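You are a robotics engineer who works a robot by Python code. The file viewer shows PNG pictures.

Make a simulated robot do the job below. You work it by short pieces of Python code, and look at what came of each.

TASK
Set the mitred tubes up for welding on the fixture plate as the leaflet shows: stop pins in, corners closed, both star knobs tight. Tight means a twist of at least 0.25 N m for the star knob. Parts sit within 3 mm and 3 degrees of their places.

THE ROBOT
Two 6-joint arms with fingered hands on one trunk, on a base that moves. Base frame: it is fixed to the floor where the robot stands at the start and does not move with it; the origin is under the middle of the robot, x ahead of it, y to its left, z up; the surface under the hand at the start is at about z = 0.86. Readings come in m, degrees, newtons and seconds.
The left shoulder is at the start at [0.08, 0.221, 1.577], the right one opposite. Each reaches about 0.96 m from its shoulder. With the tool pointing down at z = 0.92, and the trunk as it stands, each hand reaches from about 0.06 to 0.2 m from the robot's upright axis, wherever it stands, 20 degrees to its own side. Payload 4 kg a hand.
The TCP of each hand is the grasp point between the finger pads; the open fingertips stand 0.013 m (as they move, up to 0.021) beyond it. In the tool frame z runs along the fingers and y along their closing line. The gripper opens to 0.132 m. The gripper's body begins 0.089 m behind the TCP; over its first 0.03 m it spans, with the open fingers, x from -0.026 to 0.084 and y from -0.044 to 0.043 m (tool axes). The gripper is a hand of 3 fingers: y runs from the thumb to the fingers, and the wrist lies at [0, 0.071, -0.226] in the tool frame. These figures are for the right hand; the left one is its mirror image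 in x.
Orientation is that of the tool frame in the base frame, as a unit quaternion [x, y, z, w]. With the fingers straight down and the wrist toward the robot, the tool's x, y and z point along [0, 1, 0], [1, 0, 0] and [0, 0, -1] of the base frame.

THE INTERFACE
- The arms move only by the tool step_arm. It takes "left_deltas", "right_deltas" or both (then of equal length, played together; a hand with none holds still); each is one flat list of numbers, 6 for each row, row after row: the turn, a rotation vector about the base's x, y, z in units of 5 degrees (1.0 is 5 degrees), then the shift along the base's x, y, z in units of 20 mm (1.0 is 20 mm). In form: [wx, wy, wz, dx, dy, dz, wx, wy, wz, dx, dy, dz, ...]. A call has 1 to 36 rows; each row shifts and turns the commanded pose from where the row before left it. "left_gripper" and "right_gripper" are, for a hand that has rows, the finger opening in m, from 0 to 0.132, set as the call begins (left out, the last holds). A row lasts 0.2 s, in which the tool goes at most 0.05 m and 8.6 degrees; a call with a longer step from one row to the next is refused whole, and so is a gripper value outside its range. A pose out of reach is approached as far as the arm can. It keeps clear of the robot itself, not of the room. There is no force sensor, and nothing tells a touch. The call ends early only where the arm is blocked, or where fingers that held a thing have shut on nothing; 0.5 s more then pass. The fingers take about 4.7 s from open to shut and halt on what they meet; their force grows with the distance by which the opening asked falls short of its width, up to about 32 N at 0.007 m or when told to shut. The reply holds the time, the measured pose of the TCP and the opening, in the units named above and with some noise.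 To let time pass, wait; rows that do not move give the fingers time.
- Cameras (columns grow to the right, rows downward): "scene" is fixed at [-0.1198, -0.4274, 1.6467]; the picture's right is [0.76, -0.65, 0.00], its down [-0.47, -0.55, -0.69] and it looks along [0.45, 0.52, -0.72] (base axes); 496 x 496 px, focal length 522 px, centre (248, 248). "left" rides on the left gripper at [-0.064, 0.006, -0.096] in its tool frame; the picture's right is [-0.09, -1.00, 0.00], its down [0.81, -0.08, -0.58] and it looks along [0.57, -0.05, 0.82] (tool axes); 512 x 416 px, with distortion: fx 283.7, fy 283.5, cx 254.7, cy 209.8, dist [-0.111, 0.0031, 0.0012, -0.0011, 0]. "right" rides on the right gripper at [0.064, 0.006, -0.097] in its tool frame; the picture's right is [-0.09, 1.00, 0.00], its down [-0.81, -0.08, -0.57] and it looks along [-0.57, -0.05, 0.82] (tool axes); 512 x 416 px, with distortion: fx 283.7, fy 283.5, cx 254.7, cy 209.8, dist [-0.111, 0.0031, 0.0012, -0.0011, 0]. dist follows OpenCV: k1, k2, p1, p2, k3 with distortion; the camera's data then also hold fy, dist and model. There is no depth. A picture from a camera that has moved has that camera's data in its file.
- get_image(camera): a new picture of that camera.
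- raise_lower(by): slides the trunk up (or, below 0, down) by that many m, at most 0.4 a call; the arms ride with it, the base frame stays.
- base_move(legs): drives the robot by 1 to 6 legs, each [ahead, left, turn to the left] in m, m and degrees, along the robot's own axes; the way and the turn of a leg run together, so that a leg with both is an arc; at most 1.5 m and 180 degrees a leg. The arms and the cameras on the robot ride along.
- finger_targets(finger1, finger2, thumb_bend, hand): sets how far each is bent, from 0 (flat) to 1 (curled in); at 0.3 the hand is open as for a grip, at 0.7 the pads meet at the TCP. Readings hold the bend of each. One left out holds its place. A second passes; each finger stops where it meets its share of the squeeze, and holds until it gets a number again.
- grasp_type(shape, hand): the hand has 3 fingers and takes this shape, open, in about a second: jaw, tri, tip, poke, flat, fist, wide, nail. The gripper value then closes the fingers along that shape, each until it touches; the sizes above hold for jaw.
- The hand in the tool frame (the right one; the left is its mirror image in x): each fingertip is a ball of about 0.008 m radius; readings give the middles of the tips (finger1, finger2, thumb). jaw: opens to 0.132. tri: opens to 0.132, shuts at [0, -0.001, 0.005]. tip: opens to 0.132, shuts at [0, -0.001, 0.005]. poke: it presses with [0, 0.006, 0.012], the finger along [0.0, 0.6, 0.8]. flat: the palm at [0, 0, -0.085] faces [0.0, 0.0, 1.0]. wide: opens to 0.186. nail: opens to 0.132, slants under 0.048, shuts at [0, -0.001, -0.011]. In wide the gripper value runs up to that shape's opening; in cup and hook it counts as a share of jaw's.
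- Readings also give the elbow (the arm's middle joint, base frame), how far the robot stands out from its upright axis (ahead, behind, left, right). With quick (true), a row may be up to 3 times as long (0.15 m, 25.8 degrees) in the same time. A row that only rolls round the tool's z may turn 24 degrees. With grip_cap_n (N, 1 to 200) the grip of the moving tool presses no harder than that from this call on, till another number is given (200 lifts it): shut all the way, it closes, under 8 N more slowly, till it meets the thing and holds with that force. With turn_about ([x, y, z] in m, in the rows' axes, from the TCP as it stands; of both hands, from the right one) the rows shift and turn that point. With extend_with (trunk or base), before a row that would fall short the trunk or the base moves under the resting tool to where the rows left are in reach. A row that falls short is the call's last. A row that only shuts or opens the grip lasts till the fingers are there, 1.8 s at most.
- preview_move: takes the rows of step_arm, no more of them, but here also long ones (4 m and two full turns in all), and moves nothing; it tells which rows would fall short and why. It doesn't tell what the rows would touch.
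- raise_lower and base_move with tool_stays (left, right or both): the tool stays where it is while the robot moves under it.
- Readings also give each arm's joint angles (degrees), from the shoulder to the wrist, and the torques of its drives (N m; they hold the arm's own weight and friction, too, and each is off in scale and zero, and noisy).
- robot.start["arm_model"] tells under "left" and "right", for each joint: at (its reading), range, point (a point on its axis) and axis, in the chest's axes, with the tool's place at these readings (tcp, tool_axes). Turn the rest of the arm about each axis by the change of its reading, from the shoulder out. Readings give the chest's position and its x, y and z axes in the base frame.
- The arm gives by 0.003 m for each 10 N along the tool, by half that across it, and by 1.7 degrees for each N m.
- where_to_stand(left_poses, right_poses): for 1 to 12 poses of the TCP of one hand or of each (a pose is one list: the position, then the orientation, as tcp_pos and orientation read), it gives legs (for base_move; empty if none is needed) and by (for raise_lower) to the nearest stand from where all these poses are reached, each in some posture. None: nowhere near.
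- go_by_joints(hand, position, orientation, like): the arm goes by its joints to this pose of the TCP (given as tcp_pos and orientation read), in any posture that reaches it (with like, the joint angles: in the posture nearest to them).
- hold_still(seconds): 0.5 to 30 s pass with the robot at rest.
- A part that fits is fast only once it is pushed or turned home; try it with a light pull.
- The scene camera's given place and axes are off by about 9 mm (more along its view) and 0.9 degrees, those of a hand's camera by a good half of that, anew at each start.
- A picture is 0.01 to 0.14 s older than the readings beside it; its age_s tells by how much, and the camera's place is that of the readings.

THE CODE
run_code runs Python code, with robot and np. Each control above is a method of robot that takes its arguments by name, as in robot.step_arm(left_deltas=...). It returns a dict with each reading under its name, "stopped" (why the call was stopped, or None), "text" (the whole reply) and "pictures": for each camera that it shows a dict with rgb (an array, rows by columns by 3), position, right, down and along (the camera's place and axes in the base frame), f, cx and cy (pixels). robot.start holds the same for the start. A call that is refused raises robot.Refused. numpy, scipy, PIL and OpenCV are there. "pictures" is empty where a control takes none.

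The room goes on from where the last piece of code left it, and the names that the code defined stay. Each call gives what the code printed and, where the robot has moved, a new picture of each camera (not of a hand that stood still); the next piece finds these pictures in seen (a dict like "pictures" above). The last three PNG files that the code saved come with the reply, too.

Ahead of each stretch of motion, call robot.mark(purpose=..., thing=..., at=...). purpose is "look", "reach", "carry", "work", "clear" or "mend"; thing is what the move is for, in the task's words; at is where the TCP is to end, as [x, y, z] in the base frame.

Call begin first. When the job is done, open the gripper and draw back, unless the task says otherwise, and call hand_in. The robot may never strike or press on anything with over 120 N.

Request:
begin()

```text
The code runs in /workdir/runs/start0.
t: 0.0
left_tcp_pos: [0.4428, 0.5937, 0.9856]
left_orientation: [0.707, 0.707, -0.001, 0.0]
left_finger_gap: 0.1316
left_shape: jaw
left_bend: [0.3, 0.3, 0.3]
left_fingertips: [[-0.0119, 0.0743, 0.0053], [0.0122, 0.0735, 0.0054], [-0.0002, -0.0746, 0.0035]]
left_joint angles: [40.8, 31.8, 0.0, 53.7, -27.6, -115.0, -46.0]
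left_joint torques: [0.43, 17.62, 0.04, 5.51, -0.45, -0.35, -0.14]
left_elbow: [0.2551, 0.3722, 1.2766]
right_tcp_pos: [0.5679, 0.0106, 0.9857]
right_orientation: [0.707, 0.707, -0.002, 0.0]
right_finger_gap: 0.132
right_shape: jaw
right_bend: [0.3, 0.3, 0.3]
right_fingertips: [[0.0121, 0.074, 0.0044], [-0.0115, 0.0733, 0.0053], [0.0004, -0.0744, 0.0041]]
right_joint angles: [-22.5, 40.4, 0.0, 38.6, 15.8, -115.8, 24.6]
right_joint torques: [-0.11, 19.63, -0.25, 6.57, 0.06, -0.69, 0.01]
right_elbow: [0.3308, -0.1187, 1.3156]
trunk travel left (down, up): [-0.83, 0.01]
robot x, y, heading: [-0.001, 0.0017, 0.1]
stands out: [0.703, 0.29, 0.65, 0.312]
chest position: [0.0041, 0.0026, 1.5774]
chest axes: [[1.0, 0.0, -0.003], [0.0, 1.0, -0.0016], [0.003, 0.0016, 1.0]]
at 0 s; pictures: scene, right, left
```

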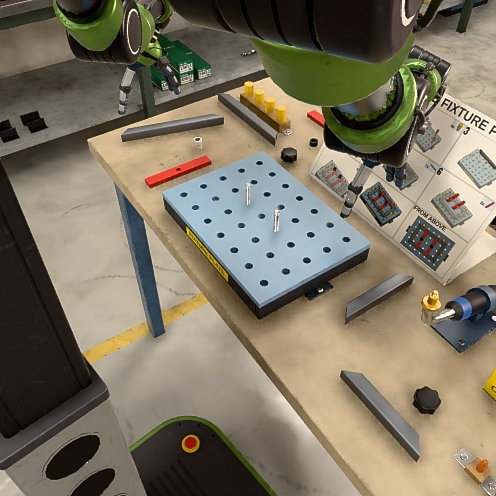

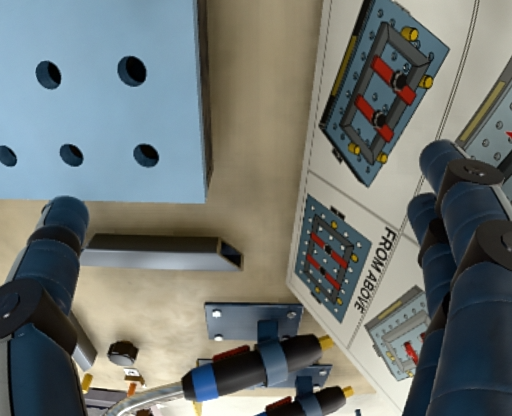

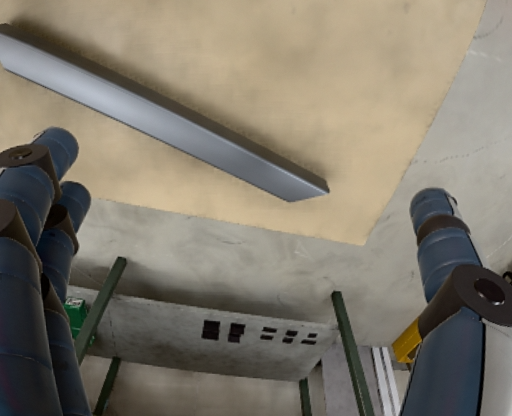

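```python
from PIL import Image
import cv2
print(robot.start.keys())
print(robot.start['arm_model'])
P=robot.start['pictures']
for k,v in P.items():
    print(k,{a:b for a,b in v.items() if a!='rgb'})
def up(img,name,box=None,s=3):
    im=Image.fromarray(img)
    if box: im=im.crop(box)
    im=im.resize((int(im.width*s),int(im.height*s)),Image.LANCZOS); im.save(name)
up(P['scene']['rgb'],'a.png',s=3)
up(P['scene']['rgb'],'b.png',(296,80,496,300),s=6)
up(P['right']['rgb'],'c.png',(270,0,512,416),s=4)
```

```text
dict_keys(['stopped', 'text', 't', 'left_tcp_pos', 'left_orientation', 'left_finger_gap', 'left_shape', 'left_bend', 'left_fingertips', 'left_joint angles', 'left_joint torques', 'left_elbow', 'right_tcp_pos', 'right_orientation', 'right_finger_gap', 'right_shape', 'right_bend', 'right_fingertips', 'right_joint angles', 'right_joint torques', 'right_elbow', 'trunk travel left (down, up)', 'robot x, y, heading', 'stands out', 'chest position', 'chest axes', 'pictures', 'arm_model'])
{'left': {'at': [40.83, 31.81, 0.0, 53.66, -27.58, -115.02, -45.97], 'range': [[-107.0, 107.0], [-66.0, 124.0], [0.0, 0.0], [2.0, 147.0], [-164.0, 164.0], [-115.0, 115.0], [-172.0, 172.0]], 'point': [[0.0749, 0.2181, 0.1043], [0.0752, 0.2182, 0.0007], [0.1204, 0.2572, -0.0947], [0.2501, 0.369, -0.2972], [0.3305, 0.4385, -0.3433], [0.506, 0.59, -0.3609], [0.4613, 0.5902, -0.4148]], 'axis': [[-0.003, -0.0016, 1.0], [0.6538, -0.7567, 0.0007], [0.0, 0.0, 0.0], [0.6538, -0.7567, 0.0007], [-0.7546, -0.6518, 0.0757], [0.5531, -0.6939, -0.461], [0.6391, -0.0016, 0.7691]], 'slides': [False, False, False, False, False, False, False], 'tcp': [0.4364, 0.5905, -0.5869], 'tool_axes': [[-0.0003, 1.0, 0.0023], [1.0, 0.0003, 0.0048], [0.0048, 0.0023, -1.0]]}, 'right': {'at': [-22.5, 40.41, 0.0, 38.55,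 15.84, -115.76, 24.63], 'range': [[-107.0, 107.0], [-66.0, 124.0], [0.0, 0.0], [2.0, 147.0], [-164.0, 164.0], [-115.0, 115.0], [-172.0, 172.0]], 'point': [[0.0749, -0.2236, 0.1036], [0.0752, -0.2234, 0.0], [0.1429, -0.1954, -0.0854], [0.3273, -0.1189, -0.26], [0.42, -0.0805, -0.3179], [0.631, 0.007, -0.3616], [0.5863, 0.0071, -0.4155]], 'axis': [[0.003, 0.0016, -1.0], [0.3827, -0.9239, -0.0004], [0.0, 0.0, 0.0], [0.3827, -0.9239, -0.0004], [0.9073, 0.376, -0.1882], [0.3207, -0.9084, -0.2684], [-0.6391, 0.0016, -0.7691]], 'slides': [False, False, False, False, False, False, False], 'tcp': [0.5614, 0.0074, -0.5876], 'tool_axes': [[-0.0001, 1.0, 0.0022], [1.0, 0.0001, 0.0048], [0.0048, 0.0022, -1.0]]}}
scene {'position': array([-0.1198, -0.4274,  1.6467]), 'right': array([ 0.7562, -0.6543,  0.    ]), 'down': array([-0.472 , -0.5455, -0.6926]), 'along': array([ 0.4532,  0.5237, -0.7214]), 'f': 521.8, 'cx': 248.0, 'cy': 248.0, 'age_s': 0.066}
right {'position': array([0.5743, 0.0763, 1.0825]), 'right': array([ 0.9955, -0.0951, -0.    ]), 'down': array([-0.0776, -0.8132,  0.5767]), 'along': array([-0.0548, -0.5741, -0.817 ]), 'f': 283.7, 'cx': 254.7, 'cy': 209.8, 'fy': 283.5, 'dist': array([-0.111 ,  0.0031,  0.0012, -0.0011,  0.    ]), 'model': 'radial', 'age_s': 0.044}
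left {'position': array([0.4494, 0.5286, 1.0832]), 'right': array([-0.9958, -0.0921,  0.0017]), 'down': array([-0.0744,  0.8151,  0.5745]), 'along': array([-0.0543,  0.5719, -0.8185]), 'f': 283.7, 'cx': 254.7, 'cy': 209.8, 'fy': 283.5, 'dist': array([-0.111 ,  0.0031,  0.0012, -0.0011,  0.    ]), 'model': 'radial', 'age_s': 0.021}
at 0 s; pictures: a.png, b.png, c.png
```

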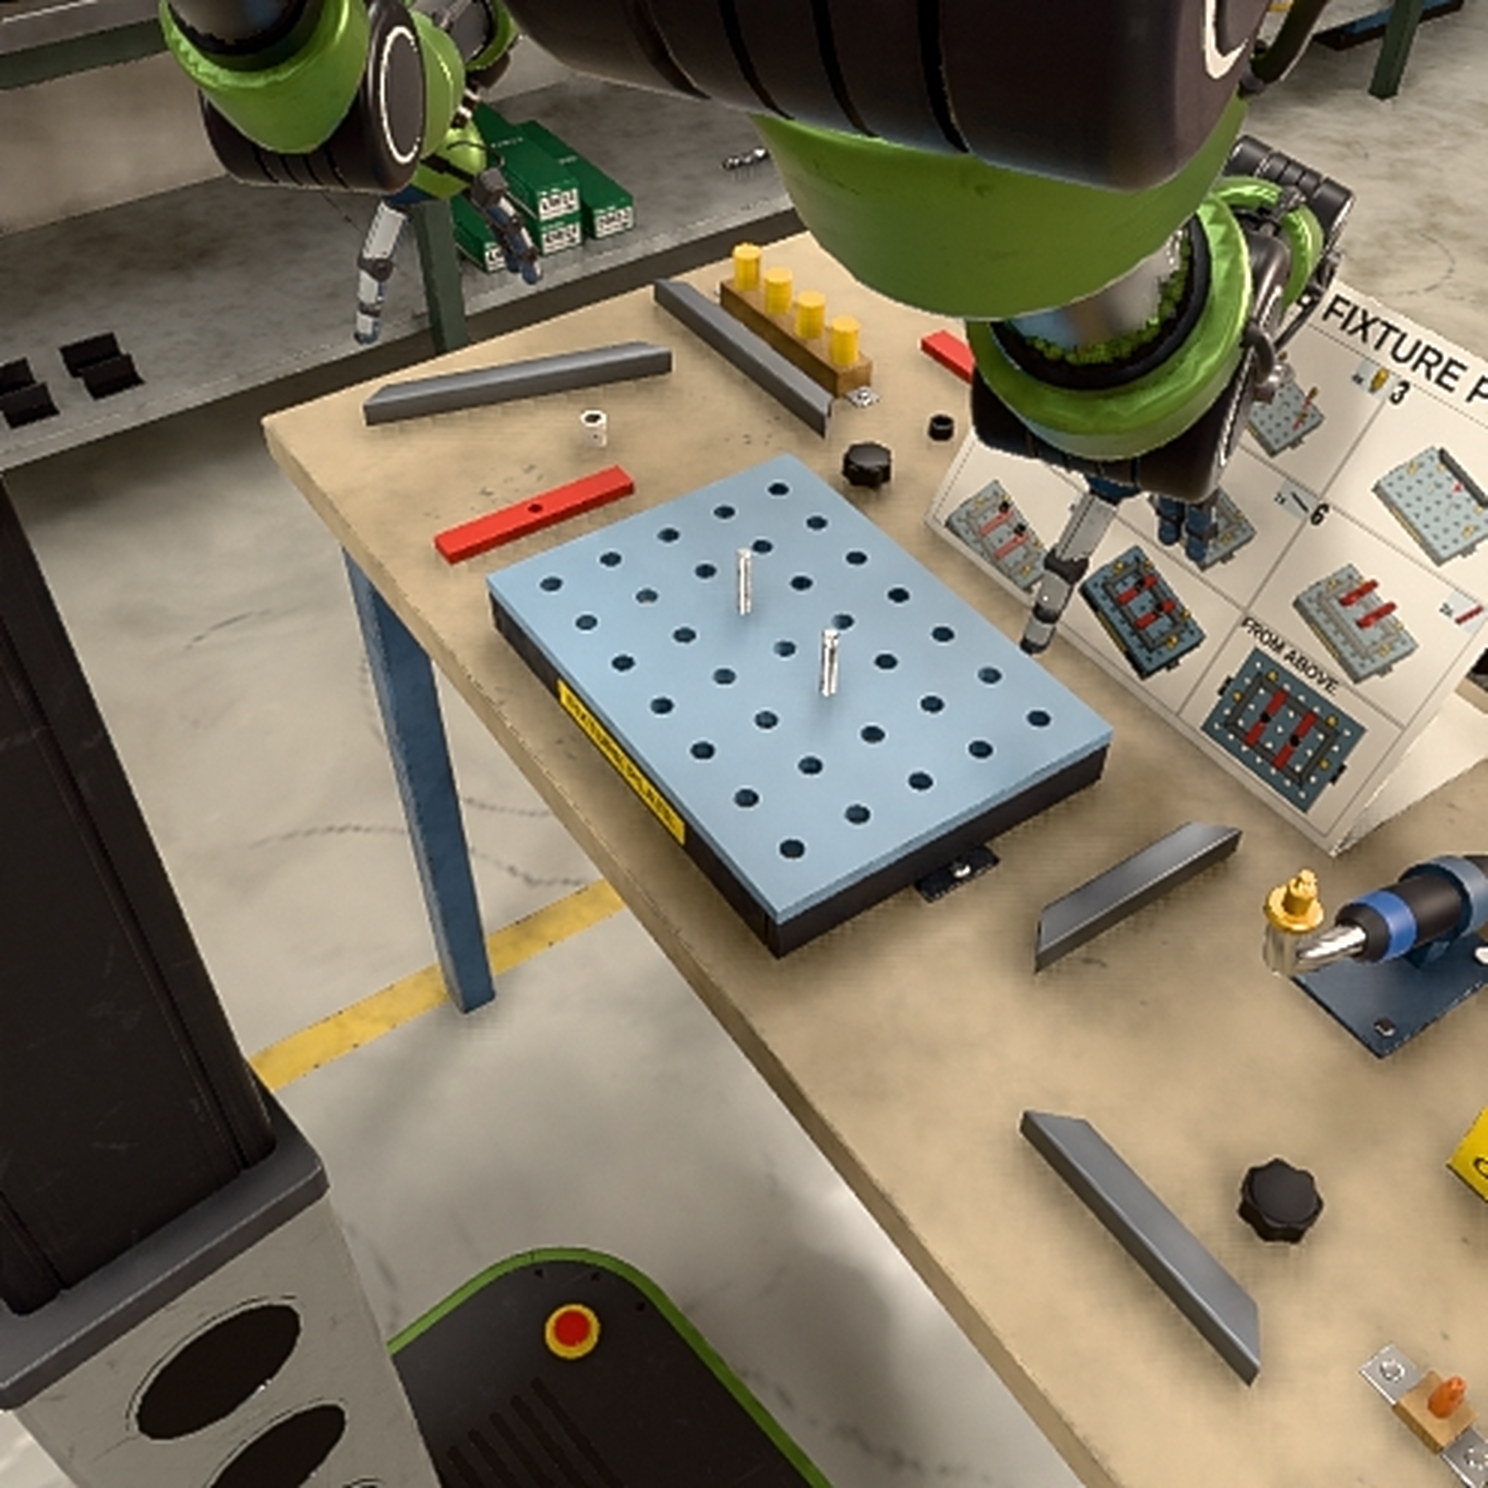

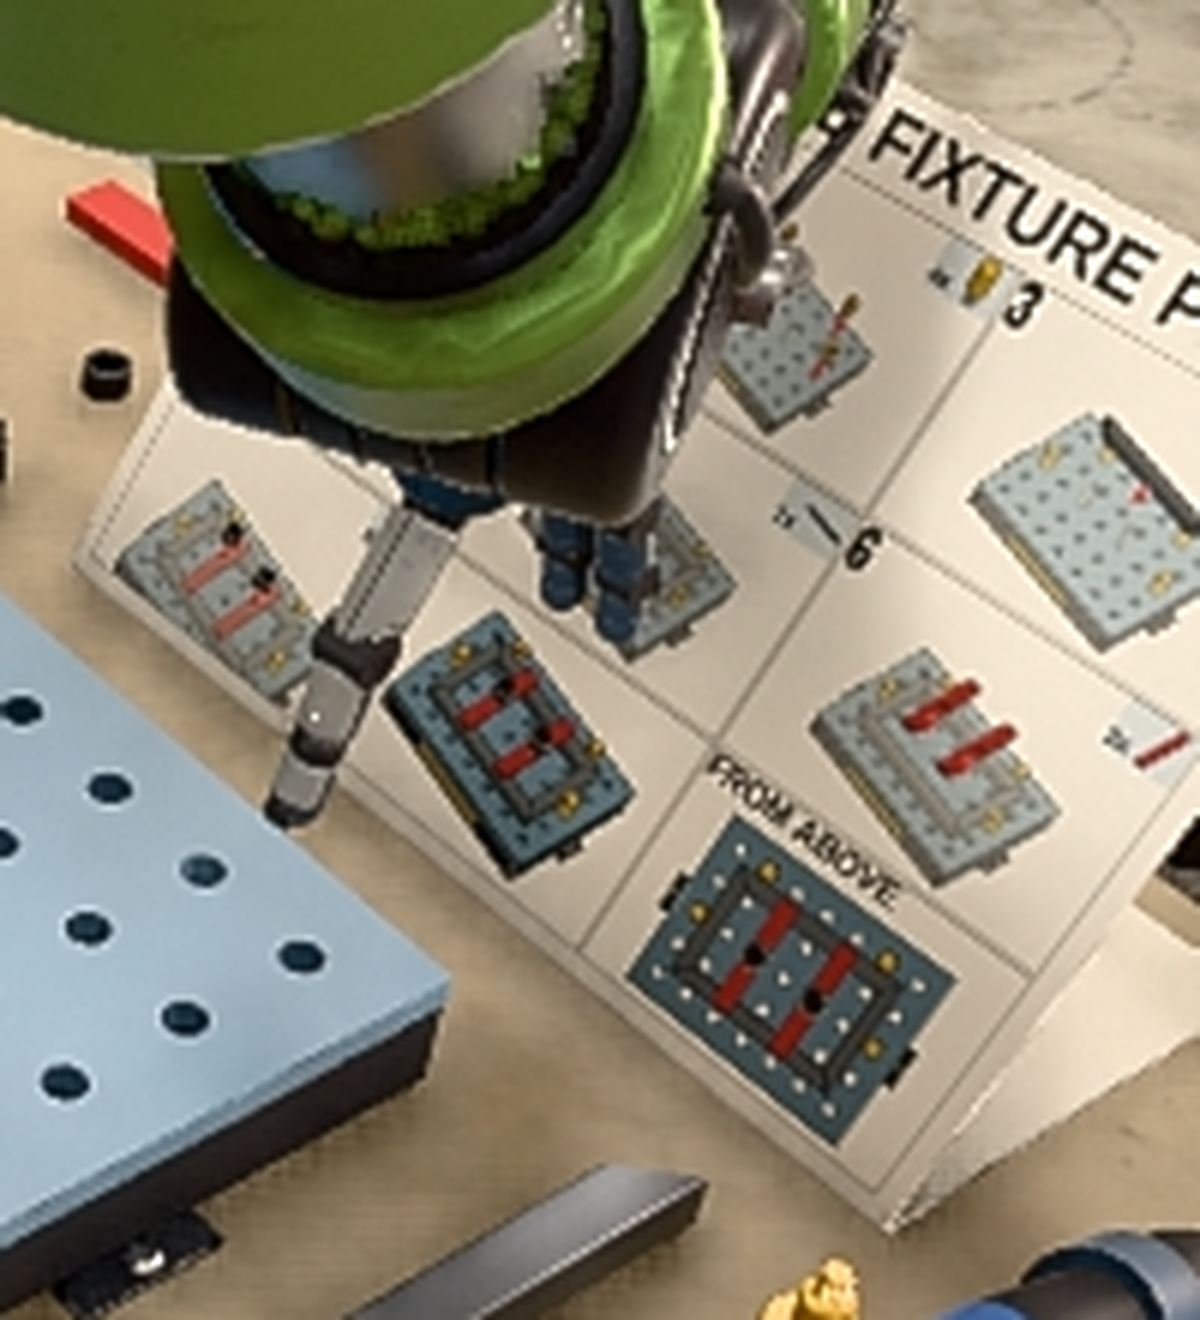

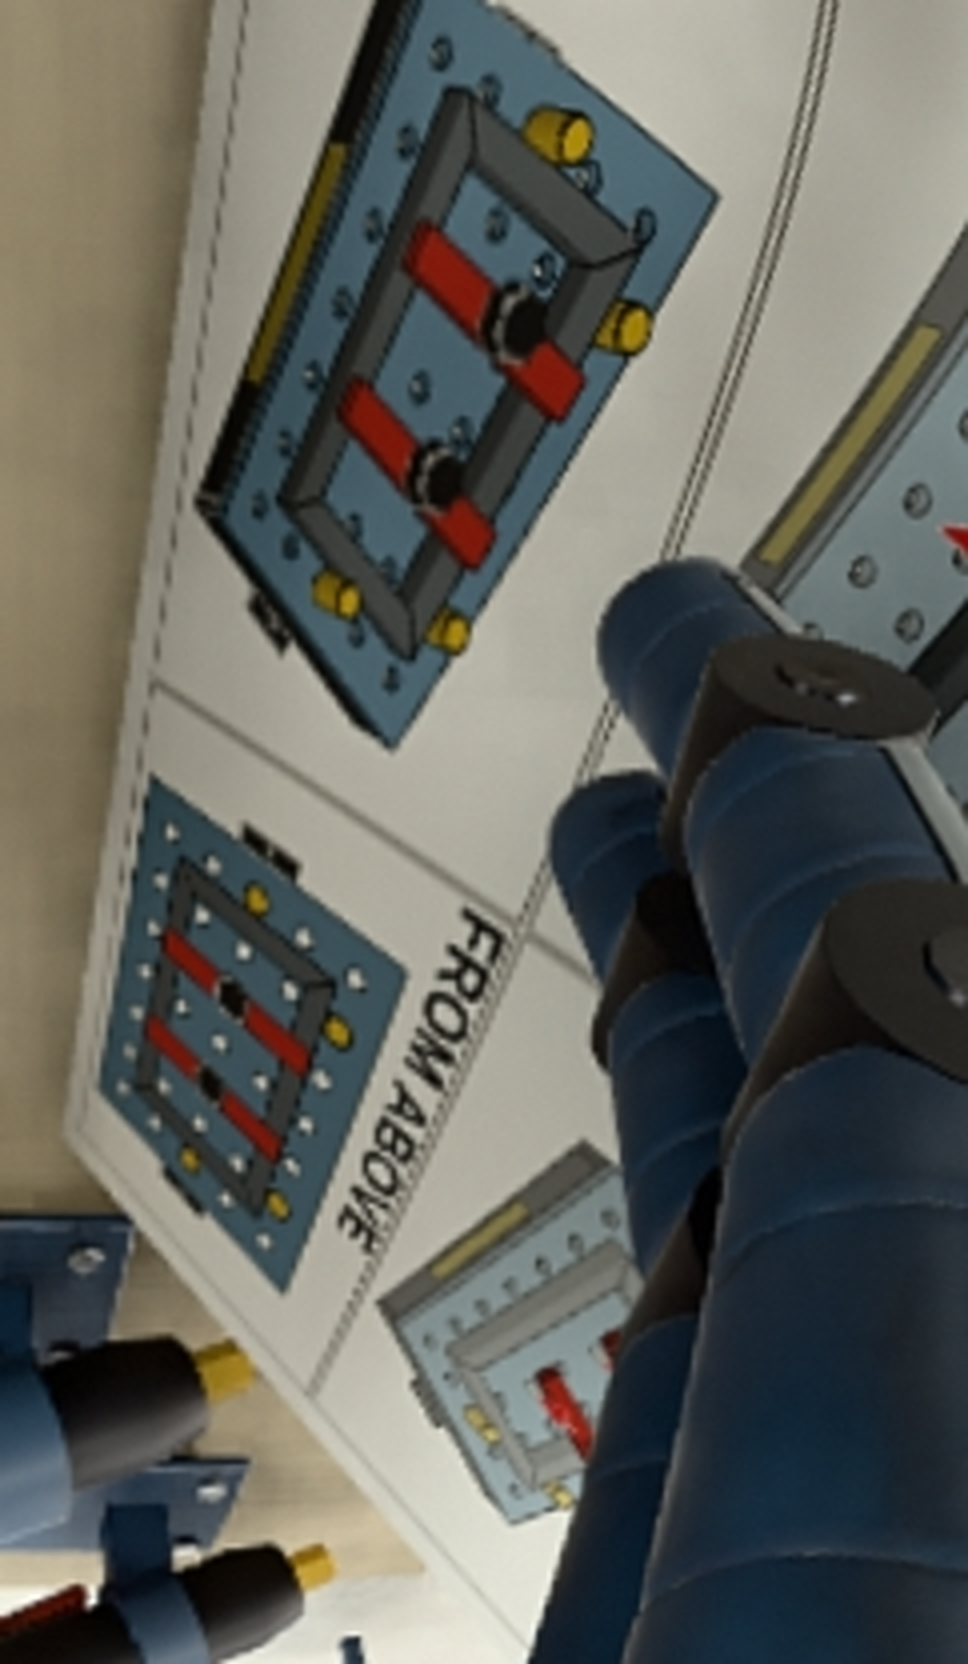

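```python
from scipy.spatial.transform import Rotation as Rot, Slerp
from scipy.optimize import least_squares
np.set_printoptions(precision=4,suppress=True,linewidth=150)
def Kof(c):
    return np.array([[c['f'],0,c['cx']],[0,c.get('fy',c['f']),c['cy']],[0,0,1.]]), np.array(c.get('dist',np.zeros(5)),float)
def Rof(c): return np.stack([c['right'],c['down'],c['along']],1)
def ray(c,uv):
    K,D=Kof(c); uv=np.array(uv,float).reshape(-1,1,2)
    n=cv2.undistortPointsIter(uv,K,D,None,None,(3,50,1e-9)).reshape(-1,2)
    d=np.c_[n,np.ones(len(n))]@Rof(c).T
    return d/np.linalg.norm(d,axis=1,keepdims=True)
def bp(c,uv,z):
    d=ray(c,uv); t=(z-c['position'][2])/d[:,2]
    r=c['position']+d*t[:,None]
    return r[0] if np.ndim(uv)==1 else r
def proj(c,X):
    K,D=Kof(c); X=np.array(X,float); Y=(X.reshape(-1,3)-c['position'])@Rof(c)
    x=Y[:,0]/Y[:,2]; y=Y[:,1]/Y[:,2]; r2=x*x+y*y
    k=1+D[0]*r2+D[1]*r2**2
    u=x*k+2*D[2]*x*y+D[3]*(r2+2*x*x); v=y*k+D[2]*(r2+2*y*y)+2*D[3]*x*y
    o=np.c_[u*K[0,0]+K[0,2],v*K[1,1]+K[1,2]]
    o[(Y[:,2]<=0)|(r2>3)]=-1000
    return o[0] if X.ndim==1 else o
def grab(cam,n=4):
    ims=[];ps=[]
    for i in range(n):
        r=robot.get_image(camera=cam); c=r['pictures'][cam]; ims.append(c['rgb'].astype(float)); ps.append(c)
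    c=dict(c); c['rgb']=np.clip(np.mean(ims,0)+.5,0,255).astype(np.uint8)
    for k in ['position','right','down','along']: c[k]=np.mean([p[k] for p in ps],0)
    c['r']={k:v for k,v in r.items() if k!='pictures'}
    return c
S0=grab('scene',6); print(S0['r'])
R0=grab('right',6); L0=grab('left',6)
for z in (0.89,0.90,0.91):
    print(z); h=bp(S0,np.array([(551,583),(778,489),(1039,718),(792,848)])/3-0.33,z); print(h, np.linalg.norm(h[1]-h[0]),np.linalg.norm(h[2]-h[1]))
    print(bp(R0,[(48,74),(132,71),(71,155),(146,155)],z))
for n,p in dict(tubeA1=(366,424),tubeA2=(672,372),tubeB1=(655,302),tubeB2=(826,436),tubeC1=(1037,972),tubeC2=(1240,850),tubeD1=(1021,1131),tubeD2=(1252,1384),knob1=(867,478),knob2=(1280,1222),strap1=(450,563),strap2=(634,491),block1=(722,302),block2=(838,398),lf1=(925,522),lf2=(1333,855),corner=(263,420),sp=(594,440),sp2=(940,435),strapB=(922,350)).items():
    print(n,bp(S0,np.array(p)/3-.33,0.86))
```

```text
{'stopped': None, 'text': 'taken', 'taken': ''}
0.89
[[0.3558 0.3427 0.89  ]
 [0.56   0.3181 0.89  ]
 [0.5237 0.0101 0.89  ]
 [0.3191 0.0345 0.89  ]] 0.20571497407302525 0.31005802629235574
[[ 0.4341  0.0656  0.89  ]
 [ 0.4934  0.0573  0.89  ]
 [ 0.4261  0.0059  0.89  ]
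 [ 0.4856 -0.0015  0.89  ]]
0.9
[[0.3495 0.3325 0.9   ]
 [0.551  0.3082 0.9   ]
 [0.5152 0.0043 0.9   ]
 [0.3133 0.0284 0.9   ]] 0.20299639373639214 0.30596052363222154
[[0.4414 0.0661 0.9   ]
 [0.4976 0.0583 0.9   ]
 [0.4338 0.0095 0.9   ]
 [0.4902 0.0026 0.9   ]]
0.91
[[ 0.3432  0.3223  0.91  ]
 [ 0.542   0.2984  0.91  ]
 [ 0.5067 -0.0014  0.91  ]
 [ 0.3075  0.0223  0.91  ]] 0.20027781339975897 0.3018630209720872
[[0.4487 0.0667 0.91  ]
 [0.5018 0.0593 0.91  ]
 [0.4415 0.0132 0.91  ]
 [0.4949 0.0066 0.91  ]]
tubeA1 [0.3784 0.6507 0.86  ]
tubeA2 [0.6302 0.54   0.86  ]
tubeB1 [0.6937 0.6442 0.86  ]
tubeB2 [0.668  0.3766 0.86  ]
tubeC1 [ 0.3835 -0.1187  0.86  ]
tubeC2 [ 0.5571 -0.1403  0.86  ]
tubeD1 [ 0.2948 -0.186   0.86  ]
tubeD2 [ 0.2762 -0.3576  0.86  ]
knob1 [0.653  0.3104 0.86  ]
knob2 [ 0.3593 -0.3145  0.86  ]
strap1 [0.329  0.4447 0.86  ]
strap2 [0.4953 0.4233 0.86  ]
block1 [0.7422 0.6023 0.86  ]
block2 [0.7152 0.4118 0.86  ]
lf1 [0.6475 0.2373 0.86  ]
lf2 [ 0.5995 -0.1826  0.86  ]
corner [0.3138 0.7145 0.86  ]
sp [0.5137 0.5023 0.86  ]
sp2 [0.7431 0.3135 0.86  ]
strapB [0.8269 0.4179 0.86  ]
at 0 s; pictures: none, as the robot has not moved
```

```python
AM=robot.start['arm_model']
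ST={k:v for k,v in robot.start.items() if k not in('pictures','arm_model')}
def chest(st=None):
    st=st or ST
    return np.array(st['chest position']),np.array(st['chest axes']).T
def fk(h,q,pts=False):
    m=AM[h]; R=np.eye(3); t=np.zeros(3); J=[]
    for i in range(7):
        a=np.array(m['axis'][i]); p=np.array(m['point'][i])
        J.append((R@p+t,R@a))
        if np.linalg.norm(a)<.5: continue
        Ri=Rot.from_rotvec(a/np.linalg.norm(a)*np.radians(q[i]-m['at'][i])).as_matrix()
        t=t+R@(p-Ri@p); R=R@Ri
    P=R@np.array(m['tcp'])+t; Rt=R@np.array(m['tool_axes']).T
    return (P,Rt,J) if pts else (P,Rt)
IDX=[0,1,3,4,5,6]
def ik(h,p,R,q0,ch=None,it=60):
    cp,cR=ch or chest(); pl=cR.T@(np.array(p)-cp); Rl=cR.T@R
    q=np.array(q0,float); rg=np.array(AM[h]['range'])
    for k in range(it):
        P,Rt,J=fk(h,q,True)
        e=np.r_[pl-P,0.2*Rot.from_matrix(Rl@Rt.T).as_rotvec()]
        if np.linalg.norm(e)<2e-4: break
        A=np.array([np.r_[np.cross(J[i][1],P-J[i][0]),0.2*J[i][1]] for i in IDX]).T
        d=A.T@np.linalg.solve(A@A.T+1e-4*np.eye(6),e); d=np.degrees(d); d*=min(1,20/np.abs(d).max())
        q[IDX]+=d; q=np.clip(q,rg[:,0],rg[:,1])
    return q,np.linalg.norm(e)
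RD=np.array([[0,1,0],[1,0,0],[0,0,-1.]]).T
def Ry(yaw,tilt=None):
    R=Rot.from_euler('z',yaw,degrees=True).as_matrix()@RD
    if tilt is not None: R=Rot.from_rotvec(np.radians(tilt)).as_matrix()@R
    return R
def sweep(h,p,ch=None):
    out={}
    for sg in (1,-1):
        q=ST[h+'_joint angles']
        for y in range(0,sg*271,sg*15):
            q,e=ik(h,p,Ry(y),q,ch); out[y]=(q.copy(),e)
    return out
for h,p in (('right',[0.44,0.1,0.95]),('left',[0.72,0.5,0.92]),('left',[0.5,0.2,0.92])):
    o=sweep(h,p); print(h,p)
    for y in sorted(o):
        if y%30==0: print('  ',y,np.round(o[y][0]),round(o[y][1],4))
```

```text
right [0.44, 0.1, 0.95]
   -270 [-38.  61.   0.   2. -38. -83. 172.] 0.5407
   -240 [-45.  56.   0.   8. -43. -74. 172.] 0.4754
   -210 [-48.  31.   0.  54. -40. -78. 172.] 0.3518
   -180 [-48.  15.   0.  77. -31. -66. 172.] 0.2376
   -150 [-44.   6.   0.  86. -11. -53. 172.] 0.0964
   -120 [-39.   5.   0.  86.  17. -54. 153.] 0.0002
   -90 [-35.   9.   0.  81.  35. -69. 118.] 0.0001
   -60 [-33.  15.   0.  73.  40. -86.  91.] 0.0001
   -30 [ -34.   21.    0.   64.   36. -102.   67.] 0.0001
   0 [ -37.   27.    0.   55.   25. -114.   40.] 0.0001
   30 [ -40.   30.    0.   50.    7. -115.   11.] 0.0235
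   60 [ -44.   30.    0.   50.  -12. -115.  -18.] 0.0197
   90 [ -47.   26.    0.   57.  -28. -112.  -46.] 0.0
   120 [-50.  20.   0.  66. -38. -99. -72.] 0.0001
   150 [-50.  13.   0.  75. -40. -83. -97.] 0.0001
   180 [ -48.    8.    0.   82.  -32.  -65. -125.] 0.0001
   210 [ -44.    5.    0.   86.  -11.  -52. -163.] 0.0
   240 [ -38.    7.    0.   85.   17.  -55. -172.] 0.1323
   270 [ -35.   18.    0.   74.   34.  -70. -172.] 0.264
left [0.72, 0.5, 0.92]
   -270 [  27.   52.    0.   25.   40.  -86. -171.] 0.5493
   -240 [  31.   51.    0.   25.   44.  -67. -170.] 0.4674
   -210 [  32.   59.    0.    4.   54.  -38. -172.] 0.3697
   -180 [  27.   54.    0.    6.   36.  -21. -172.] 0.2021
   -150 [  23.   45.    0.   22.   -6.  -26. -169.] 0.0432
   -120 [  20.   45.    0.   22.  -32.  -38. -122.] 0.0598
   -90 [ 18.  46.   0.  22. -39. -58. -92.] 0.078
   -60 [ 18.  48.   0.  22. -35. -78. -68.] 0.1022
   -30 [ 19.  49.   0.  22. -26. -94. -45.] 0.1244
   0 [  21.   50.    0.   22.  -12. -103.  -20.] 0.1384
   30 [  24.   50.    0.   22.    3. -106.    5.] 0.1417
   60 [  27.   49.    0.   22.   18. -100.   31.] 0.1337
   90 [ 29.  48.   0.  22.  30. -88.  55.] 0.1155
   120 [ 29.  47.   0.  22.  38. -70.  78.] 0.0914
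   150 [ 28.  46.   0.  22.  38. -49. 103.] 0.069
   180 [ 26.  45.   0.  22.  22. -31. 141.] 0.0534
   210 [ 23.  45.   0.  22.  -6. -26. 172.] 0.0919
   240 [ 18.  53.   0.  12. -42. -30. 172.] 0.2723
   270 [ 15.  51.   0.  22. -43. -55. 171.] 0.4214
left [0.5, 0.2, 0.92]
   -270 [   2.   30.    0.   50.   40.  -83. -172.] 0.4053
   -240 [   5.   13.    0.   76.   37.  -73. -172.] 0.3019
   -210 [   3.    1.    0.   89.   24.  -57. -172.] 0.1843
   -180 [  -3.   -4.    0.   91.   -3.  -47. -172.] 0.0128
   -150 [  -9.   -2.    0.   89.  -29.  -57. -132.] 0.0001
   -120 [ -12.    3.    0.   84.  -39.  -76. -102.] 0.0001
   -90 [-12.   9.   0.  77. -39. -94. -77.] 0.0
   -60 [ -10.   14.    0.   69.  -31. -109.  -53.] 0.0001
   -30 [  -7.   18.    0.   64.  -17. -115.  -26.] 0.0175
   0 [  -2.   19.    0.   62.    2. -115.    3.] 0.0339
   30 [   2.   17.    0.   64.   20. -115.   32.] 0.0104
   60 [   5.   13.    0.   71.   33. -106.   58.] 0.0001
   90 [  7.   7.   0.  78.  40. -91.  82.] 0.0
   120 [  6.   2.   0.  85.  38. -72. 107.] 0.0001
   150 [  2.  -3.   0.  90.  25. -54. 139.] 0.0002
   180 [ -3.  -4.   0.  91.  -3. -47. 172.] 0.0482
   210 [ -9.   3.   0.  87. -28. -60. 172.] 0.2101
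   240 [-10.  16.   0.  73. -38. -76. 172.] 0.321
   270 [ -6.  38.   0.  35. -40. -81. 172.] 0.4355
at 0 s; pictures: none, as the robot has not moved
```

```python
CMD={}
def upd(r):
    for k,v in r.items():
        if k not in('pictures','text'): ST[k]=v
    return r
def meas(h): return np.array(ST[h+'_tcp_pos']),Rot.from_quat(ST[h+'_orientation']).as_matrix()
def sync(h): CMD[h]=meas(h)
sync('left');sync('right')
def yawof(R):
    y=np.degrees(np.arctan2(R[1,1],R[0,1])); return y
def path(p0,R0,wps,v=0.04,w=7.5,blend=0.04,n=None,ease=True):
    P=[np.array(p0,float)];Rs=[R0]
    for p,R in wps:
        P.append(np.array(p,float) if p is not None else P[-1]); Rs.append(R if R is not None else Rs[-1])
    T=[0]
    for i in range(1,len(P)):
        a=np.degrees(Rot.from_matrix(Rs[i]@Rs[i-1].T).magnitude())
        T.append(T[-1]+max(np.linalg.norm(P[i]-P[i-1])/v,a/w,1e-3))
    T=np.array(T); sl=Slerp(T,Rot.from_matrix(np.array(Rs))); P=np.array(P)
    lin=lambda t: np.array([np.interp(t,T,P[:,k]) for k in range(3)])
    def pos(t):
        for i in range(1,len(P)-1):
            l0=np.linalg.norm(P[i]-P[i-1]); l1=np.linalg.norm(P[i+1]-P[i])
            if min(l0,l1)<1e-6: continue
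            ta=(T[i]-T[i-1])*min(.5,blend/l0); tb=(T[i+1]-T[i])*min(.5,blend/l1)
            if T[i]-ta<t<T[i]+tb:
                s=0.5*(t-T[i]+ta)/ta if t<T[i] else .5+.5*(t-T[i])/tb
                return (1-s)**2*lin(T[i]-ta)+2*s*(1-s)*P[i]+s*s*lin(T[i]+tb)
        return lin(t)
    if n is None: n=int(np.ceil(T[-1]+(1.6 if (ease and T[-1]>2) else 0)))
    wt=np.ones(n)
    if ease and n>=4: wt[0]=.5; wt[1]=.9; wt[-1]=.3; wt[-2]=.7
    ts=np.minimum(np.cumsum(wt)/wt.sum()*T[-1],T[-1])
    return [(pos(t),sl(t).as_matrix()) for t in ts]
def rows(p0,R0,poses):
    o=[]
    for p,R in poses:
        o+=list(np.degrees(Rot.from_matrix(R@R0.T).as_rotvec())/5)+list((p-p0)/.02); p0,R0=p,R
    return [float(x) for x in o]
def check(h,poses,verbose=True,q=None,ch=None):
    q=ST[h+'_joint angles'] if q is None else q; Q=[];E=[]
    for p,R in poses:
        q,e=ik(h,p,R,q,ch); Q.append(q);E.append(e)
    Q=np.array(Q)
    if verbose: print(h,'n',len(poses),'maxerr',round(max(E),4),'min',np.round(Q.min(0)),'max',np.round(Q.max(0)),'end',np.round(Q[-1]))
    return Q,np.array(E)
def show(h):
    p,R=meas(h); print(h,'t',ST['t'],'p',p,'yaw %.1f'%yawof(R),'z',R[:,2],'dp(mm)',np.round((p-CMD[h][0])*1e3,1),'dR',np.round(np.degrees(Rot.from_matrix(R@CMD[h][1].T).as_rotvec()),1),'gap',ST[h+'_finger_gap'],'bend',ST[h+'_bend'],'\n   q',ST[h+'_joint angles'],'tq',ST[h+'_joint torques'],'stopped',ST.get('stopped'))
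def run(moves,grips={},quiet=False,**kw):
    n=max(len(v) for v in moves.values()); r=None
    moves={h:list(v)+[v[-1]]*(n-len(v)) for h,v in moves.items()}
    for a in range(0,n,36):
        args=dict(kw)
        for h,ps in moves.items():
            args[h+'_deltas']=rows(*CMD[h],ps[a:a+36])
            if a==0 and grips.get(h) is not None: args[h+'_gripper']=float(grips[h])
        r=upd(robot.step_arm(**args))
        for h,ps in moves.items(): CMD[h]=ps[a:a+36][-1]
        if r['stopped']:
            print('STOPPED',r['stopped']); print(r['text'][:600])
            for h in moves: sync(h)
            break
    if not quiet:
        for h in moves: show(h)
    return r
def go(h,wps,grip=None,v=0.04,w=7.5,blend=0.04,n=None,ease=True,quiet=False,**kw):
    return run({h:path(*CMD[h],wps,v,w,blend,n,ease)},{h:grip},quiet,**kw)
def prev(h,wps,**k):
    ps=path(*CMD[h],wps,**k); check(h,ps)
    print(robot.preview_move(**{h+'_deltas':rows(*CMD[h],ps[:36])})['text'])
wp=[([0.54,0.025,1.04],Ry(25,[0,-12,0])),([0.52,0.04,1.11],Ry(84,[0,-12,0]))]
prev('right',wp)
```

```text
right n 14 maxerr 0.0951 min [ -40.   24.    0.   41.  -43. -115.  -61.] max [ -23.   40.    0.   87.   14. -115.   23.] end [ -40.   24.    0.   87.  -43. -115.  -61.]
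right hand would fall short: row 1, 2, 3, 4, 5, 6, 7, 8, 9, 10, 11, 12, 13 (row 1: joint 5 at its end (1 is at the shoulder); short by 0.008 m and 3.0 degrees; no clear posture reaches the last pose from here; it does with the base -0.1 m ahead and 0.0 to the left; it does with the tool turned by [29.0, -3.0, 6.0] degrees about the base axes; with extend_with the robot looks for a place from which the rows are in reach)
right fingertips at the last pose, as now bent (base frame): [[0.515, 0.114, 1.106], [0.538, 0.111, 1.111], [0.511, -0.036, 1.106]]
at 0 s; pictures: scene
```

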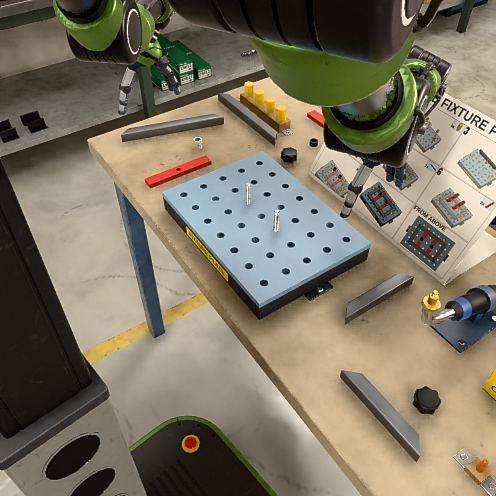

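```python
CAMT={}
for h,c in (('right',R0),('left',L0)):
    p,R=meas(h); CAMT[h]=(R.T@(c['position']-p),R.T@Rof(c)); print(CAMT[h])
def camat(h,p,R):
    t,Rc=CAMT[h]; M=R@Rc
    return dict(position=np.array(p)+R@t,right=M[:,0],down=M[:,1],along=M[:,2],f=283.7,fy=283.5,cx=254.7,cy=209.8,dist=R0['dist'])
def tri(obs):
    A=np.zeros((3,3));b=np.zeros(3)
    for c,uv in obs:
        d=ray(c,uv)[0]; M=np.eye(3)-np.outer(d,d); A+=M;b+=M@c['position']
    X=np.linalg.solve(A,b); return X,[np.round(proj(c,X)-uv,1) for c,uv in obs]
# leaflet points seen in both
print(tri([(S0,(296+497/6-.4,80+610/6-.4)),(R0,(270+720/4-.4,197/4-.4))]))
print(tri([(S0,(296+735/6-.4,80+815/6-.4)),(R0,(270+407/4-.4,970/4-.4))]))
print(tri([(S0,(296+885/6-.4,80+1230/6-.4)),(R0,(270+65/4-.4,1140/4-.4))]))
LF=np.array([[0.6475,0.237,0.86],[0.5995,-0.183,0.86],[0.75,-0.2,1.11],[0.80,0.22,1.11]])
for p in ([0.52,0.04,1.08],[0.50,0.04,1.05],[0.54,0.04,1.08]):
  for yaw,t in ((84,25),(84,35),(100,25),(100,35),(115,25)):
    R=Ry(yaw,[0,-t,0]); ps=path(*CMD['right'],[([0.535,0.02,1.02],Ry(25,[5,-22,0])),(p,R)])
    print(p,yaw,t,end=' '); check('right',ps); print('   ',np.round(proj(camat('right',p,R),LF)).tolist())
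```

```text
(array([ 0.0654,  0.0061, -0.097 ]), array([[-0.0951, -0.8148, -0.5718],
       [ 0.9955, -0.0792, -0.0525],
       [-0.0025, -0.5742,  0.8188]]))
(array([-0.0652,  0.0065, -0.0975]), array([[-0.0921,  0.8143,  0.5731],
       [-0.9958, -0.0752, -0.0531],
       [-0.0002, -0.5755,  0.8178]]))
(array([0.674 , 0.0594, 0.9302]), [array([-0.5,  0.3]), array([2.1, 1.3])])
(array([ 0.6457, -0.0652,  0.9336]), [array([-0.4,  0.3]), array([1.1, 0.7])])
(array([ 0.5872, -0.1837,  0.8691]), [array([-1.1,  0.6]), array([1.6, 1.2])])
[0.52, 0.04, 1.08] 84 25 right n 15 maxerr 0.036 min [ -43.   17.    0.   42.  -46. -115.  -49.] max [ -23.   39.    0.   89.   14. -115.   23.] end [ -43.   17.    0.   89.  -46. -115.  -49.]
    [[419.0, 75.0], [70.0, 114.0], [99.0, 352.0], [442.0, 316.0]]
[0.52, 0.04, 1.08] 84 35 right n 15 maxerr 0.0275 min [ -46.   12.    0.   43.  -50. -115.  -41.] max [ -23.   39.    0.   92.   14. -111.   23.] end [ -46.   12.    0.   92.  -50. -111.  -41.]
    [[420.0, 37.0], [51.0, 84.0], [104.0, 319.0], [428.0, 278.0]]
[0.52, 0.04, 1.08] 100 25 right n 17 maxerr 0.0314 min [ -45.   14.    0.   43.  -52. -115.  -62.] max [ -23.   39.    0.   91.   14. -108.   23.] end [ -45.   14.    0.   91.  -52. -108.  -62.]
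    [[405.0, 119.0], [57.0, 61.0], [28.0, 318.0], [375.0, 343.0]]
[0.52, 0.04, 1.08] 100 35 right n 17 maxerr 0.0275 min [ -48.   10.    0.   43.  -57. -115.  -54.] max [ -23.   39.    0.   93.   14. -104.   23.] end [ -48.   10.    0.   93.  -57. -104.  -54.]
    [[417.0, 85.0], [47.0, 24.0], [40.0, 285.0], [370.0, 306.0]]
[0.52, 0.04, 1.08] 115 25 right n 19 maxerr 0.0293 min [ -46.   12.    0.   43.  -56. -115.  -74.] max [ -23.   39.    0.   93.   14. -100.   23.] end [ -46.   12.    0.   93.  -56. -100.  -74.]
    [[385.0, 154.0], [59.0, 7.0], [-35.0, 271.0], [314.0, 358.0]]
[0.5, 0.04, 1.05] 84 25 right n 15 maxerr 0.029 min [ -45.   14.    0.   42.  -44. -115.  -45.] max [ -23.   39.    0.   88.   14. -114.   23.] end [ -45.   14.    0.   88.  -44. -114.  -45.]
    [[424.0, 105.0], [74.0, 143.0], [106.0, 378.0], [443.0, 342.0]]
[0.5, 0.04, 1.05] 84 35 right n 15 maxerr 0.0275 min [ -48.   10.    0.   43.  -49. -115.  -37.] max [ -23.   39.    0.   91.   14. -110.   23.] end [ -48.   10.    0.   91.  -49. -110.  -37.]
    [[424.0, 68.0], [58.0, 115.0], [113.0, 342.0], [428.0, 302.0]]
[0.5, 0.04, 1.05] 100 25 right n 17 maxerr 0.0275 min [ -46.   12.    0.   43.  -51. -115.  -58.] max [ -23.   39.    0.   90.   14. -107.   23.] end [ -46.   12.    0.   90.  -51. -107.  -58.]
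    [[404.0, 147.0], [53.0, 92.0], [31.0, 347.0], [372.0, 368.0]]
[0.5, 0.04, 1.05] 100 35 right n 17 maxerr 0.0275 min [ -50.    8.    0.   43.  -57. -115.  -49.] max [ -23.   39.    0.   91.   14. -103.   23.] end [ -50.    8.    0.   91.  -57. -103.  -49.]
    [[413.0, 114.0], [45.0, 58.0], [44.0, 311.0], [365.0, 328.0]]
[0.5, 0.04, 1.05] 115 25 right n 19 maxerr 0.0275 min [ -47.    9.    0.   43.  -55. -115.  -69.] max [-23.  39.   0.  92.  14. -99.  23.] end [-47.   9.   0.  92. -55. -99. -69.]
    [[378.0, 179.0], [46.0, 37.0], [-37.0, 302.0], [305.0, 381.0]]
[0.54, 0.04, 1.08] 84 25 right n 15 maxerr 0.0321 min [ -42.   19.    0.   42.  -46. -115.  -49.] max [ -23.   39.    0.   86.   14. -114.   23.] end [ -42.   19.    0.   86.  -46. -114.  -49.]
    [[423.0, 61.0], [59.0, 102.0], [88.0, 351.0], [448.0, 313.0]]
[0.54, 0.04, 1.08] 84 35 right n 15 maxerr 0.0275 min [ -44.   15.    0.   43.  -50. -115.  -42.] max [ -23.   39.    0.   89.   14. -109.   23.] end [ -44.   15.    0.   89.  -50. -109.  -42.]
    [[425.0, 22.0], [38.0, 72.0], [93.0, 319.0], [435.0, 276.0]]
[0.54, 0.04, 1.08] 100 25 right n 17 maxerr 0.0289 min [ -43.   17.    0.   43.  -52. -115.  -63.] max [ -23.   39.    0.   88.   14. -106.   23.] end [ -43.   17.    0.   88.  -52. -106.  -63.]
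    [[413.0, 107.0], [49.0, 45.0], [17.0, 315.0], [382.0, 342.0]]
[0.54, 0.04, 1.08] 100 35 right n 17 maxerr 0.0275 min [ -46.   13.    0.   43.  -57. -115.  -54.] max [ -23.   39.    0.   90.   14. -102.   23.] end [ -46.   13.    0.   90.  -57. -102.  -54.]
    [[426.0, 73.0], [38.0, 9.0], [29.0, 283.0], [377.0, 306.0]]
[0.54, 0.04, 1.08] 115 25 right n 19 maxerr 0.0275 min [ -44.   14.    0.   43.  -55. -115.  -74.] max [-23.  39.   0.  90.  14. -98.  23.] end [-44.  14.   0.  90. -55. -98. -74.]
    [[395.0, 145.0], [57.0, -11.0], [-45.0, 265.0], [321.0, 357.0]]
at 0 s; pictures: none, as the robot has not moved
```

```python
def ik_soft(h,p,R,q0,ch=None,lim=-113.5):
    q,e=ik(h,p,R,q0,ch)
    if e<5e-4 and q[5]>=lim: return q,R
    cp,cR=ch or chest(); pl=cR.T@(np.array(p)-cp); Rl=cR.T@R; q[5]=max(q[5],lim)
    I=[0,1,3,4,6]
    for k in range(60):
        P,Rt,J=fk(h,q,True)
        e=np.r_[pl-P,0.02*Rot.from_matrix(Rl@Rt.T).as_rotvec()]
        A=np.array([np.r_[np.cross(J[i][1],P-J[i][0]),0.02*J[i][1]] for i in I]).T
        d=np.degrees(np.linalg.solve(A.T@A+1e-6*np.eye(5),A.T@e)); d*=min(1,10/np.abs(d).max()); q[I]+=d
        if np.abs(d).max()<.01: break
    return q,Rot.from_matrix(cR@fk(h,q)[1]).as_matrix()
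def relax(h,poses,ch=None,lim=-113.5,q=None):
    q=np.array(ST[h+'_joint angles'] if q is None else q); o=[]
    for p,R in poses:
        q,R2=ik_soft(h,p,R,q,ch,lim); o.append((p,R2))
    return o
def steps(h,ps):
    r=np.array(rows(*CMD[h],ps)).reshape(-1,6); return np.linalg.norm(r[:,:3],axis=1).max()*5,np.linalg.norm(r[:,3:],axis=1).max()*.02
def pv(h,ps):
    check(h,ps); print('max step',steps(h,ps)); print(robot.preview_move(**{h+'_deltas':rows(*CMD[h],ps[:36])})['text'])
ps=relax('right',path(*CMD['right'],[([0.53,0.04,1.09],Ry(86,[0,-33,0]))],w=7))
for p,R in ps: print(p,R[:,2],round(yawof(R)), 'wrist',p+R@[0,.071,-.226],'fing',p+R@[0,.08,0])
pv('right',ps)
```

```text
[0.5665 0.0117 0.9896] [-0.0245 -0.0362 -0.999 ] 3 wrist [0.6429 0.0237 1.2135] fing [0.6463 0.016  0.9875]
[0.5639 0.0137 0.9966] [-0.0365 -0.0855 -0.9957] 9 wrist [0.6423 0.0437 1.2181] fing [0.6429 0.0258 0.9927]
[0.5611 0.0159 1.0044] [ 0.369   0.0391 -0.9286] 12 wrist [0.5422 0.0212 1.2405] fing [0.6337 0.0318 1.0339]
[0.5583 0.0181 1.0122] [ 0.4246  0.0469 -0.9042] 22 wrist [0.5224 0.0313 1.2459] fing [0.626  0.0449 1.0453]
[0.5555 0.0203 1.0199] [ 0.4641  0.0532 -0.8842] 31 wrist [0.5053 0.0414 1.2505] fing [0.6172 0.0576 1.0546]
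[0.5526 0.0224 1.0277] [ 0.4912  0.0568 -0.8692] 40 wrist [0.4905 0.0512 1.2545] fing [0.6077 0.0694 1.0619]
[0.5498 0.0246 1.0355] [ 0.5088  0.0567 -0.859 ] 49 wrist [0.4775 0.0609 1.2582] fing [0.5979 0.0799 1.0676]
[0.547  0.0268 1.0433] [ 0.5195  0.0524 -0.8529] 57 wrist [0.4661 0.0702 1.2617] fing [0.5881 0.0891 1.0722]
[0.5441 0.029  1.0511] [ 0.5254  0.0443 -0.8497] 63 wrist [0.4559 0.0792 1.2651] fing [0.5785 0.0969 1.0759]
[0.5413 0.0312 1.0589] [ 0.5281  0.0327 -0.8485] 69 wrist [0.4468 0.0879 1.2686] fing [0.5693 0.1034 1.0791]
[0.5385 0.0334 1.0666] [ 0.5288  0.0187 -0.8485] 74 wrist [0.4386 0.096  1.2721] fing [0.5606 0.1087 1.0821]
[0.5357 0.0356 1.0744] [ 0.5281  0.003  -0.8492] 78 wrist [0.4312 0.1037 1.2758] fing [0.5524 0.1131 1.0851]
[0.5328 0.0378 1.0822] [ 0.5265 -0.0135 -0.8501] 81 wrist [0.4244 0.1108 1.2798] fing [0.5447 0.1167 1.0883]
[0.5308 0.0393 1.0877] [ 0.5358 -0.0096 -0.8443] 85 wrist [0.4163 0.1121 1.2818] fing [0.5382 0.1189 1.0914]
[0.53 0.04 1.09] [ 0.5446 -0.     -0.8387] 87 wrist [0.4111 0.1108 1.2822] fing [0.5347 0.1198 1.093 ]
right n 15 maxerr 0.0001 min [ -45.   14.    0.   22.  -51. -114.  -46.] max [ -23.   49.    0.   92.   13. -111.   22.] end [ -45.   14.    0.   92.  -51. -111.  -46.]
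max step (np.float64(24.89389338817547), np.float64(0.00856723568538484))
right hand would fall short: row 3, 4, 5, 6, 7, 8, 9, 10, 11, 12, 13, 14, 15 (row 3: joint 5 at its end (1 is at the shoulder); short by 0.01 m and 25.0 degrees; another posture of the arm reaches the last pose; with extend_with the robot looks for a place from which the rows are in reach)
right fingertips at the last pose, as now bent (base frame): [[0.525, 0.114, 1.084], [0.545, 0.112, 1.097], [0.526, -0.036, 1.085]]
at 0 s; pictures: scene
```

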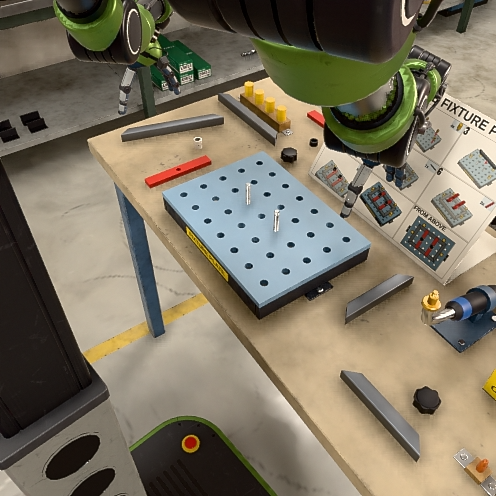

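```python
def fkw(h,q,ch=None):
    cp,cR=ch or chest(); P,R=fk(h,q); return cp+cR@P,Rot.from_matrix(cR@R).as_matrix()
def jpath(h,p,R,qg,start=None,q0=None,ch=None,v=0.04,w=7.5,bump5=0,lift=0):
    p0,R0_=start or CMD[h]
    q0,_=ik(h,p0,R0_,ST[h+'_joint angles'] if q0 is None else q0,ch); q1,e=ik(h,p,R,qg,ch); assert e<1e-3,(e,q1)
    wps=[]
    for s in np.linspace(0,1,13)[1:-1]:
        q=q0+(q1-q0)*s; q[5]+=bump5*np.sin(np.pi*s)**.5
        pp,RR=fkw(h,q,ch); wps.append((pp+[0,0,lift*np.sin(np.pi*s)],RR))
    return wps+[(np.array(p,float),R)]
wps=jpath('right',[0.53,0.04,1.09],Ry(86,[0,-33,0]),[-45,14,0,92,-51,-111,-46],bump5=2)
ps=path(*CMD['right'],wps)
for p,R in ps: print(p,R[:,2],round(yawof(R)), 'wrist',p+R@[0,.071,-.226],'fing',p+R@[0,.08,0])
pv('right',ps)
```

```text
[0.5712 0.0136 0.9845] [ 0.0329 -0.002  -0.9995] 3 wrist [0.6346 0.0177 1.2127] fing [0.651  0.0176 0.9872]
[0.5765 0.019  0.983 ] [ 0.0957  0.0031 -0.9954] 8 wrist [0.6248 0.0282 1.2147] fing [0.6553 0.0302 0.9906]
[0.5806 0.0247 0.9831] [ 0.1556  0.0091 -0.9878] 14 wrist [0.6134 0.04   1.2172] fing [0.6572 0.0443 0.9954]
[0.5833 0.0303 0.9849] [ 0.21    0.0168 -0.9776] 21 wrist [0.6009 0.0512 1.2202] fing [0.6566 0.0581 1.0011]
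[0.5849 0.0357 0.9882] [ 0.2595  0.0259 -0.9654] 28 wrist [0.5873 0.0617 1.2236] fing [0.6537 0.0715 1.0077]
[0.5851 0.0407 0.993 ] [ 0.3043  0.0356 -0.9519] 35 wrist [0.5726 0.0713 1.2276] fing [0.6485 0.0843 1.0149]
[0.584  0.0452 0.9993] [ 0.3446  0.0449 -0.9377] 42 wrist [0.5569 0.0802 1.232 ] fing [0.6412 0.096  1.0227]
[0.5816 0.049  1.0071] [ 0.3809  0.0528 -0.9231] 49 wrist [0.54   0.0881 1.237 ] fing [0.6317 0.1065 1.0311]
[0.5776 0.0519 1.0164] [ 0.4135  0.0579 -0.9087] 56 wrist [0.5221 0.0951 1.2426] fing [0.6203 0.1154 1.0398]
[0.5722 0.0536 1.0273] [ 0.4432  0.059  -0.8945] 63 wrist [0.5029 0.1012 1.2488] fing [0.607  0.1222 1.0491]
[0.5651 0.0538 1.0399] [ 0.4708  0.0558 -0.8805] 70 wrist [0.4824 0.1059 1.2557] fing [0.5918 0.1268 1.0589]
[0.5562 0.0522 1.0544] [ 0.4972  0.0469 -0.8664] 76 wrist [0.4605 0.1093 1.2635] fing [0.575  0.1285 1.0694]
[0.5451 0.0481 1.071 ] [ 0.5228  0.0309 -0.8519] 82 wrist [0.4369 0.1109 1.2722] fing [0.5563 0.1267 1.0807]
[0.5348 0.0427 1.0842] [ 0.5381  0.0097 -0.8428] 85 wrist [0.419  0.1111 1.2792] fing [0.5414 0.1222 1.0893]
[0.53 0.04 1.09] [ 0.5446  0.     -0.8387] 87 wrist [0.4111 0.1108 1.2822] fing [0.5347 0.1198 1.093 ]
right n 15 maxerr 0.0002 min [ -45.   14.    0.   36.  -51. -113.  -46.] max [ -23.   42.    0.   92.   13. -110.   22.] end [ -45.   14.    0.   92.  -51. -111.  -46.]
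max step (np.float64(7.0279964186034345), np.float64(0.020346547483450484))
every row is in reach
right fingertips at the last pose, as now bent (base frame): [[0.525, 0.113, 1.084], [0.545, 0.112, 1.097], [0.526, -0.036, 1.085]]
at 0 s; pictures: scene
```

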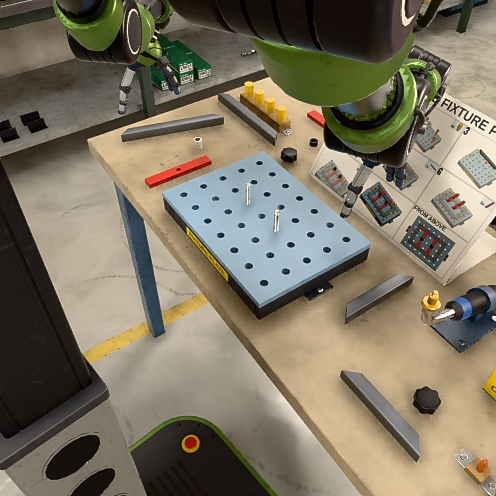

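```python
robot.mark(purpose='look',thing='leaflet',at=[0.53,0.04,1.09])
run({'right':ps})
R1=grab('right',8); S1=grab('scene',6)
up(R1['rgb'][::-1,::-1].copy(),'a.png',s=3); up(S1['rgb'],'b.png',s=3)
```

```text
right t 4.2 p [0.5265 0.0377 1.0909] yaw 86.9 z [ 0.5414  0.005  -0.8407] dp(mm) [-3.5 -2.3  0.9] dR [0.2 0.2 0.2] gap 0.132 bend [0.3, 0.3, 0.3] 
   q [-45.0, 13.2, 0.0, 93.8, -50.8, -111.8, -46.9] tq [0.98, 12.17, -0.72, 8.29, -0.81, -0.08, 0.14] stopped None
at 4 s; pictures: scene, right, a.png, b.png
```

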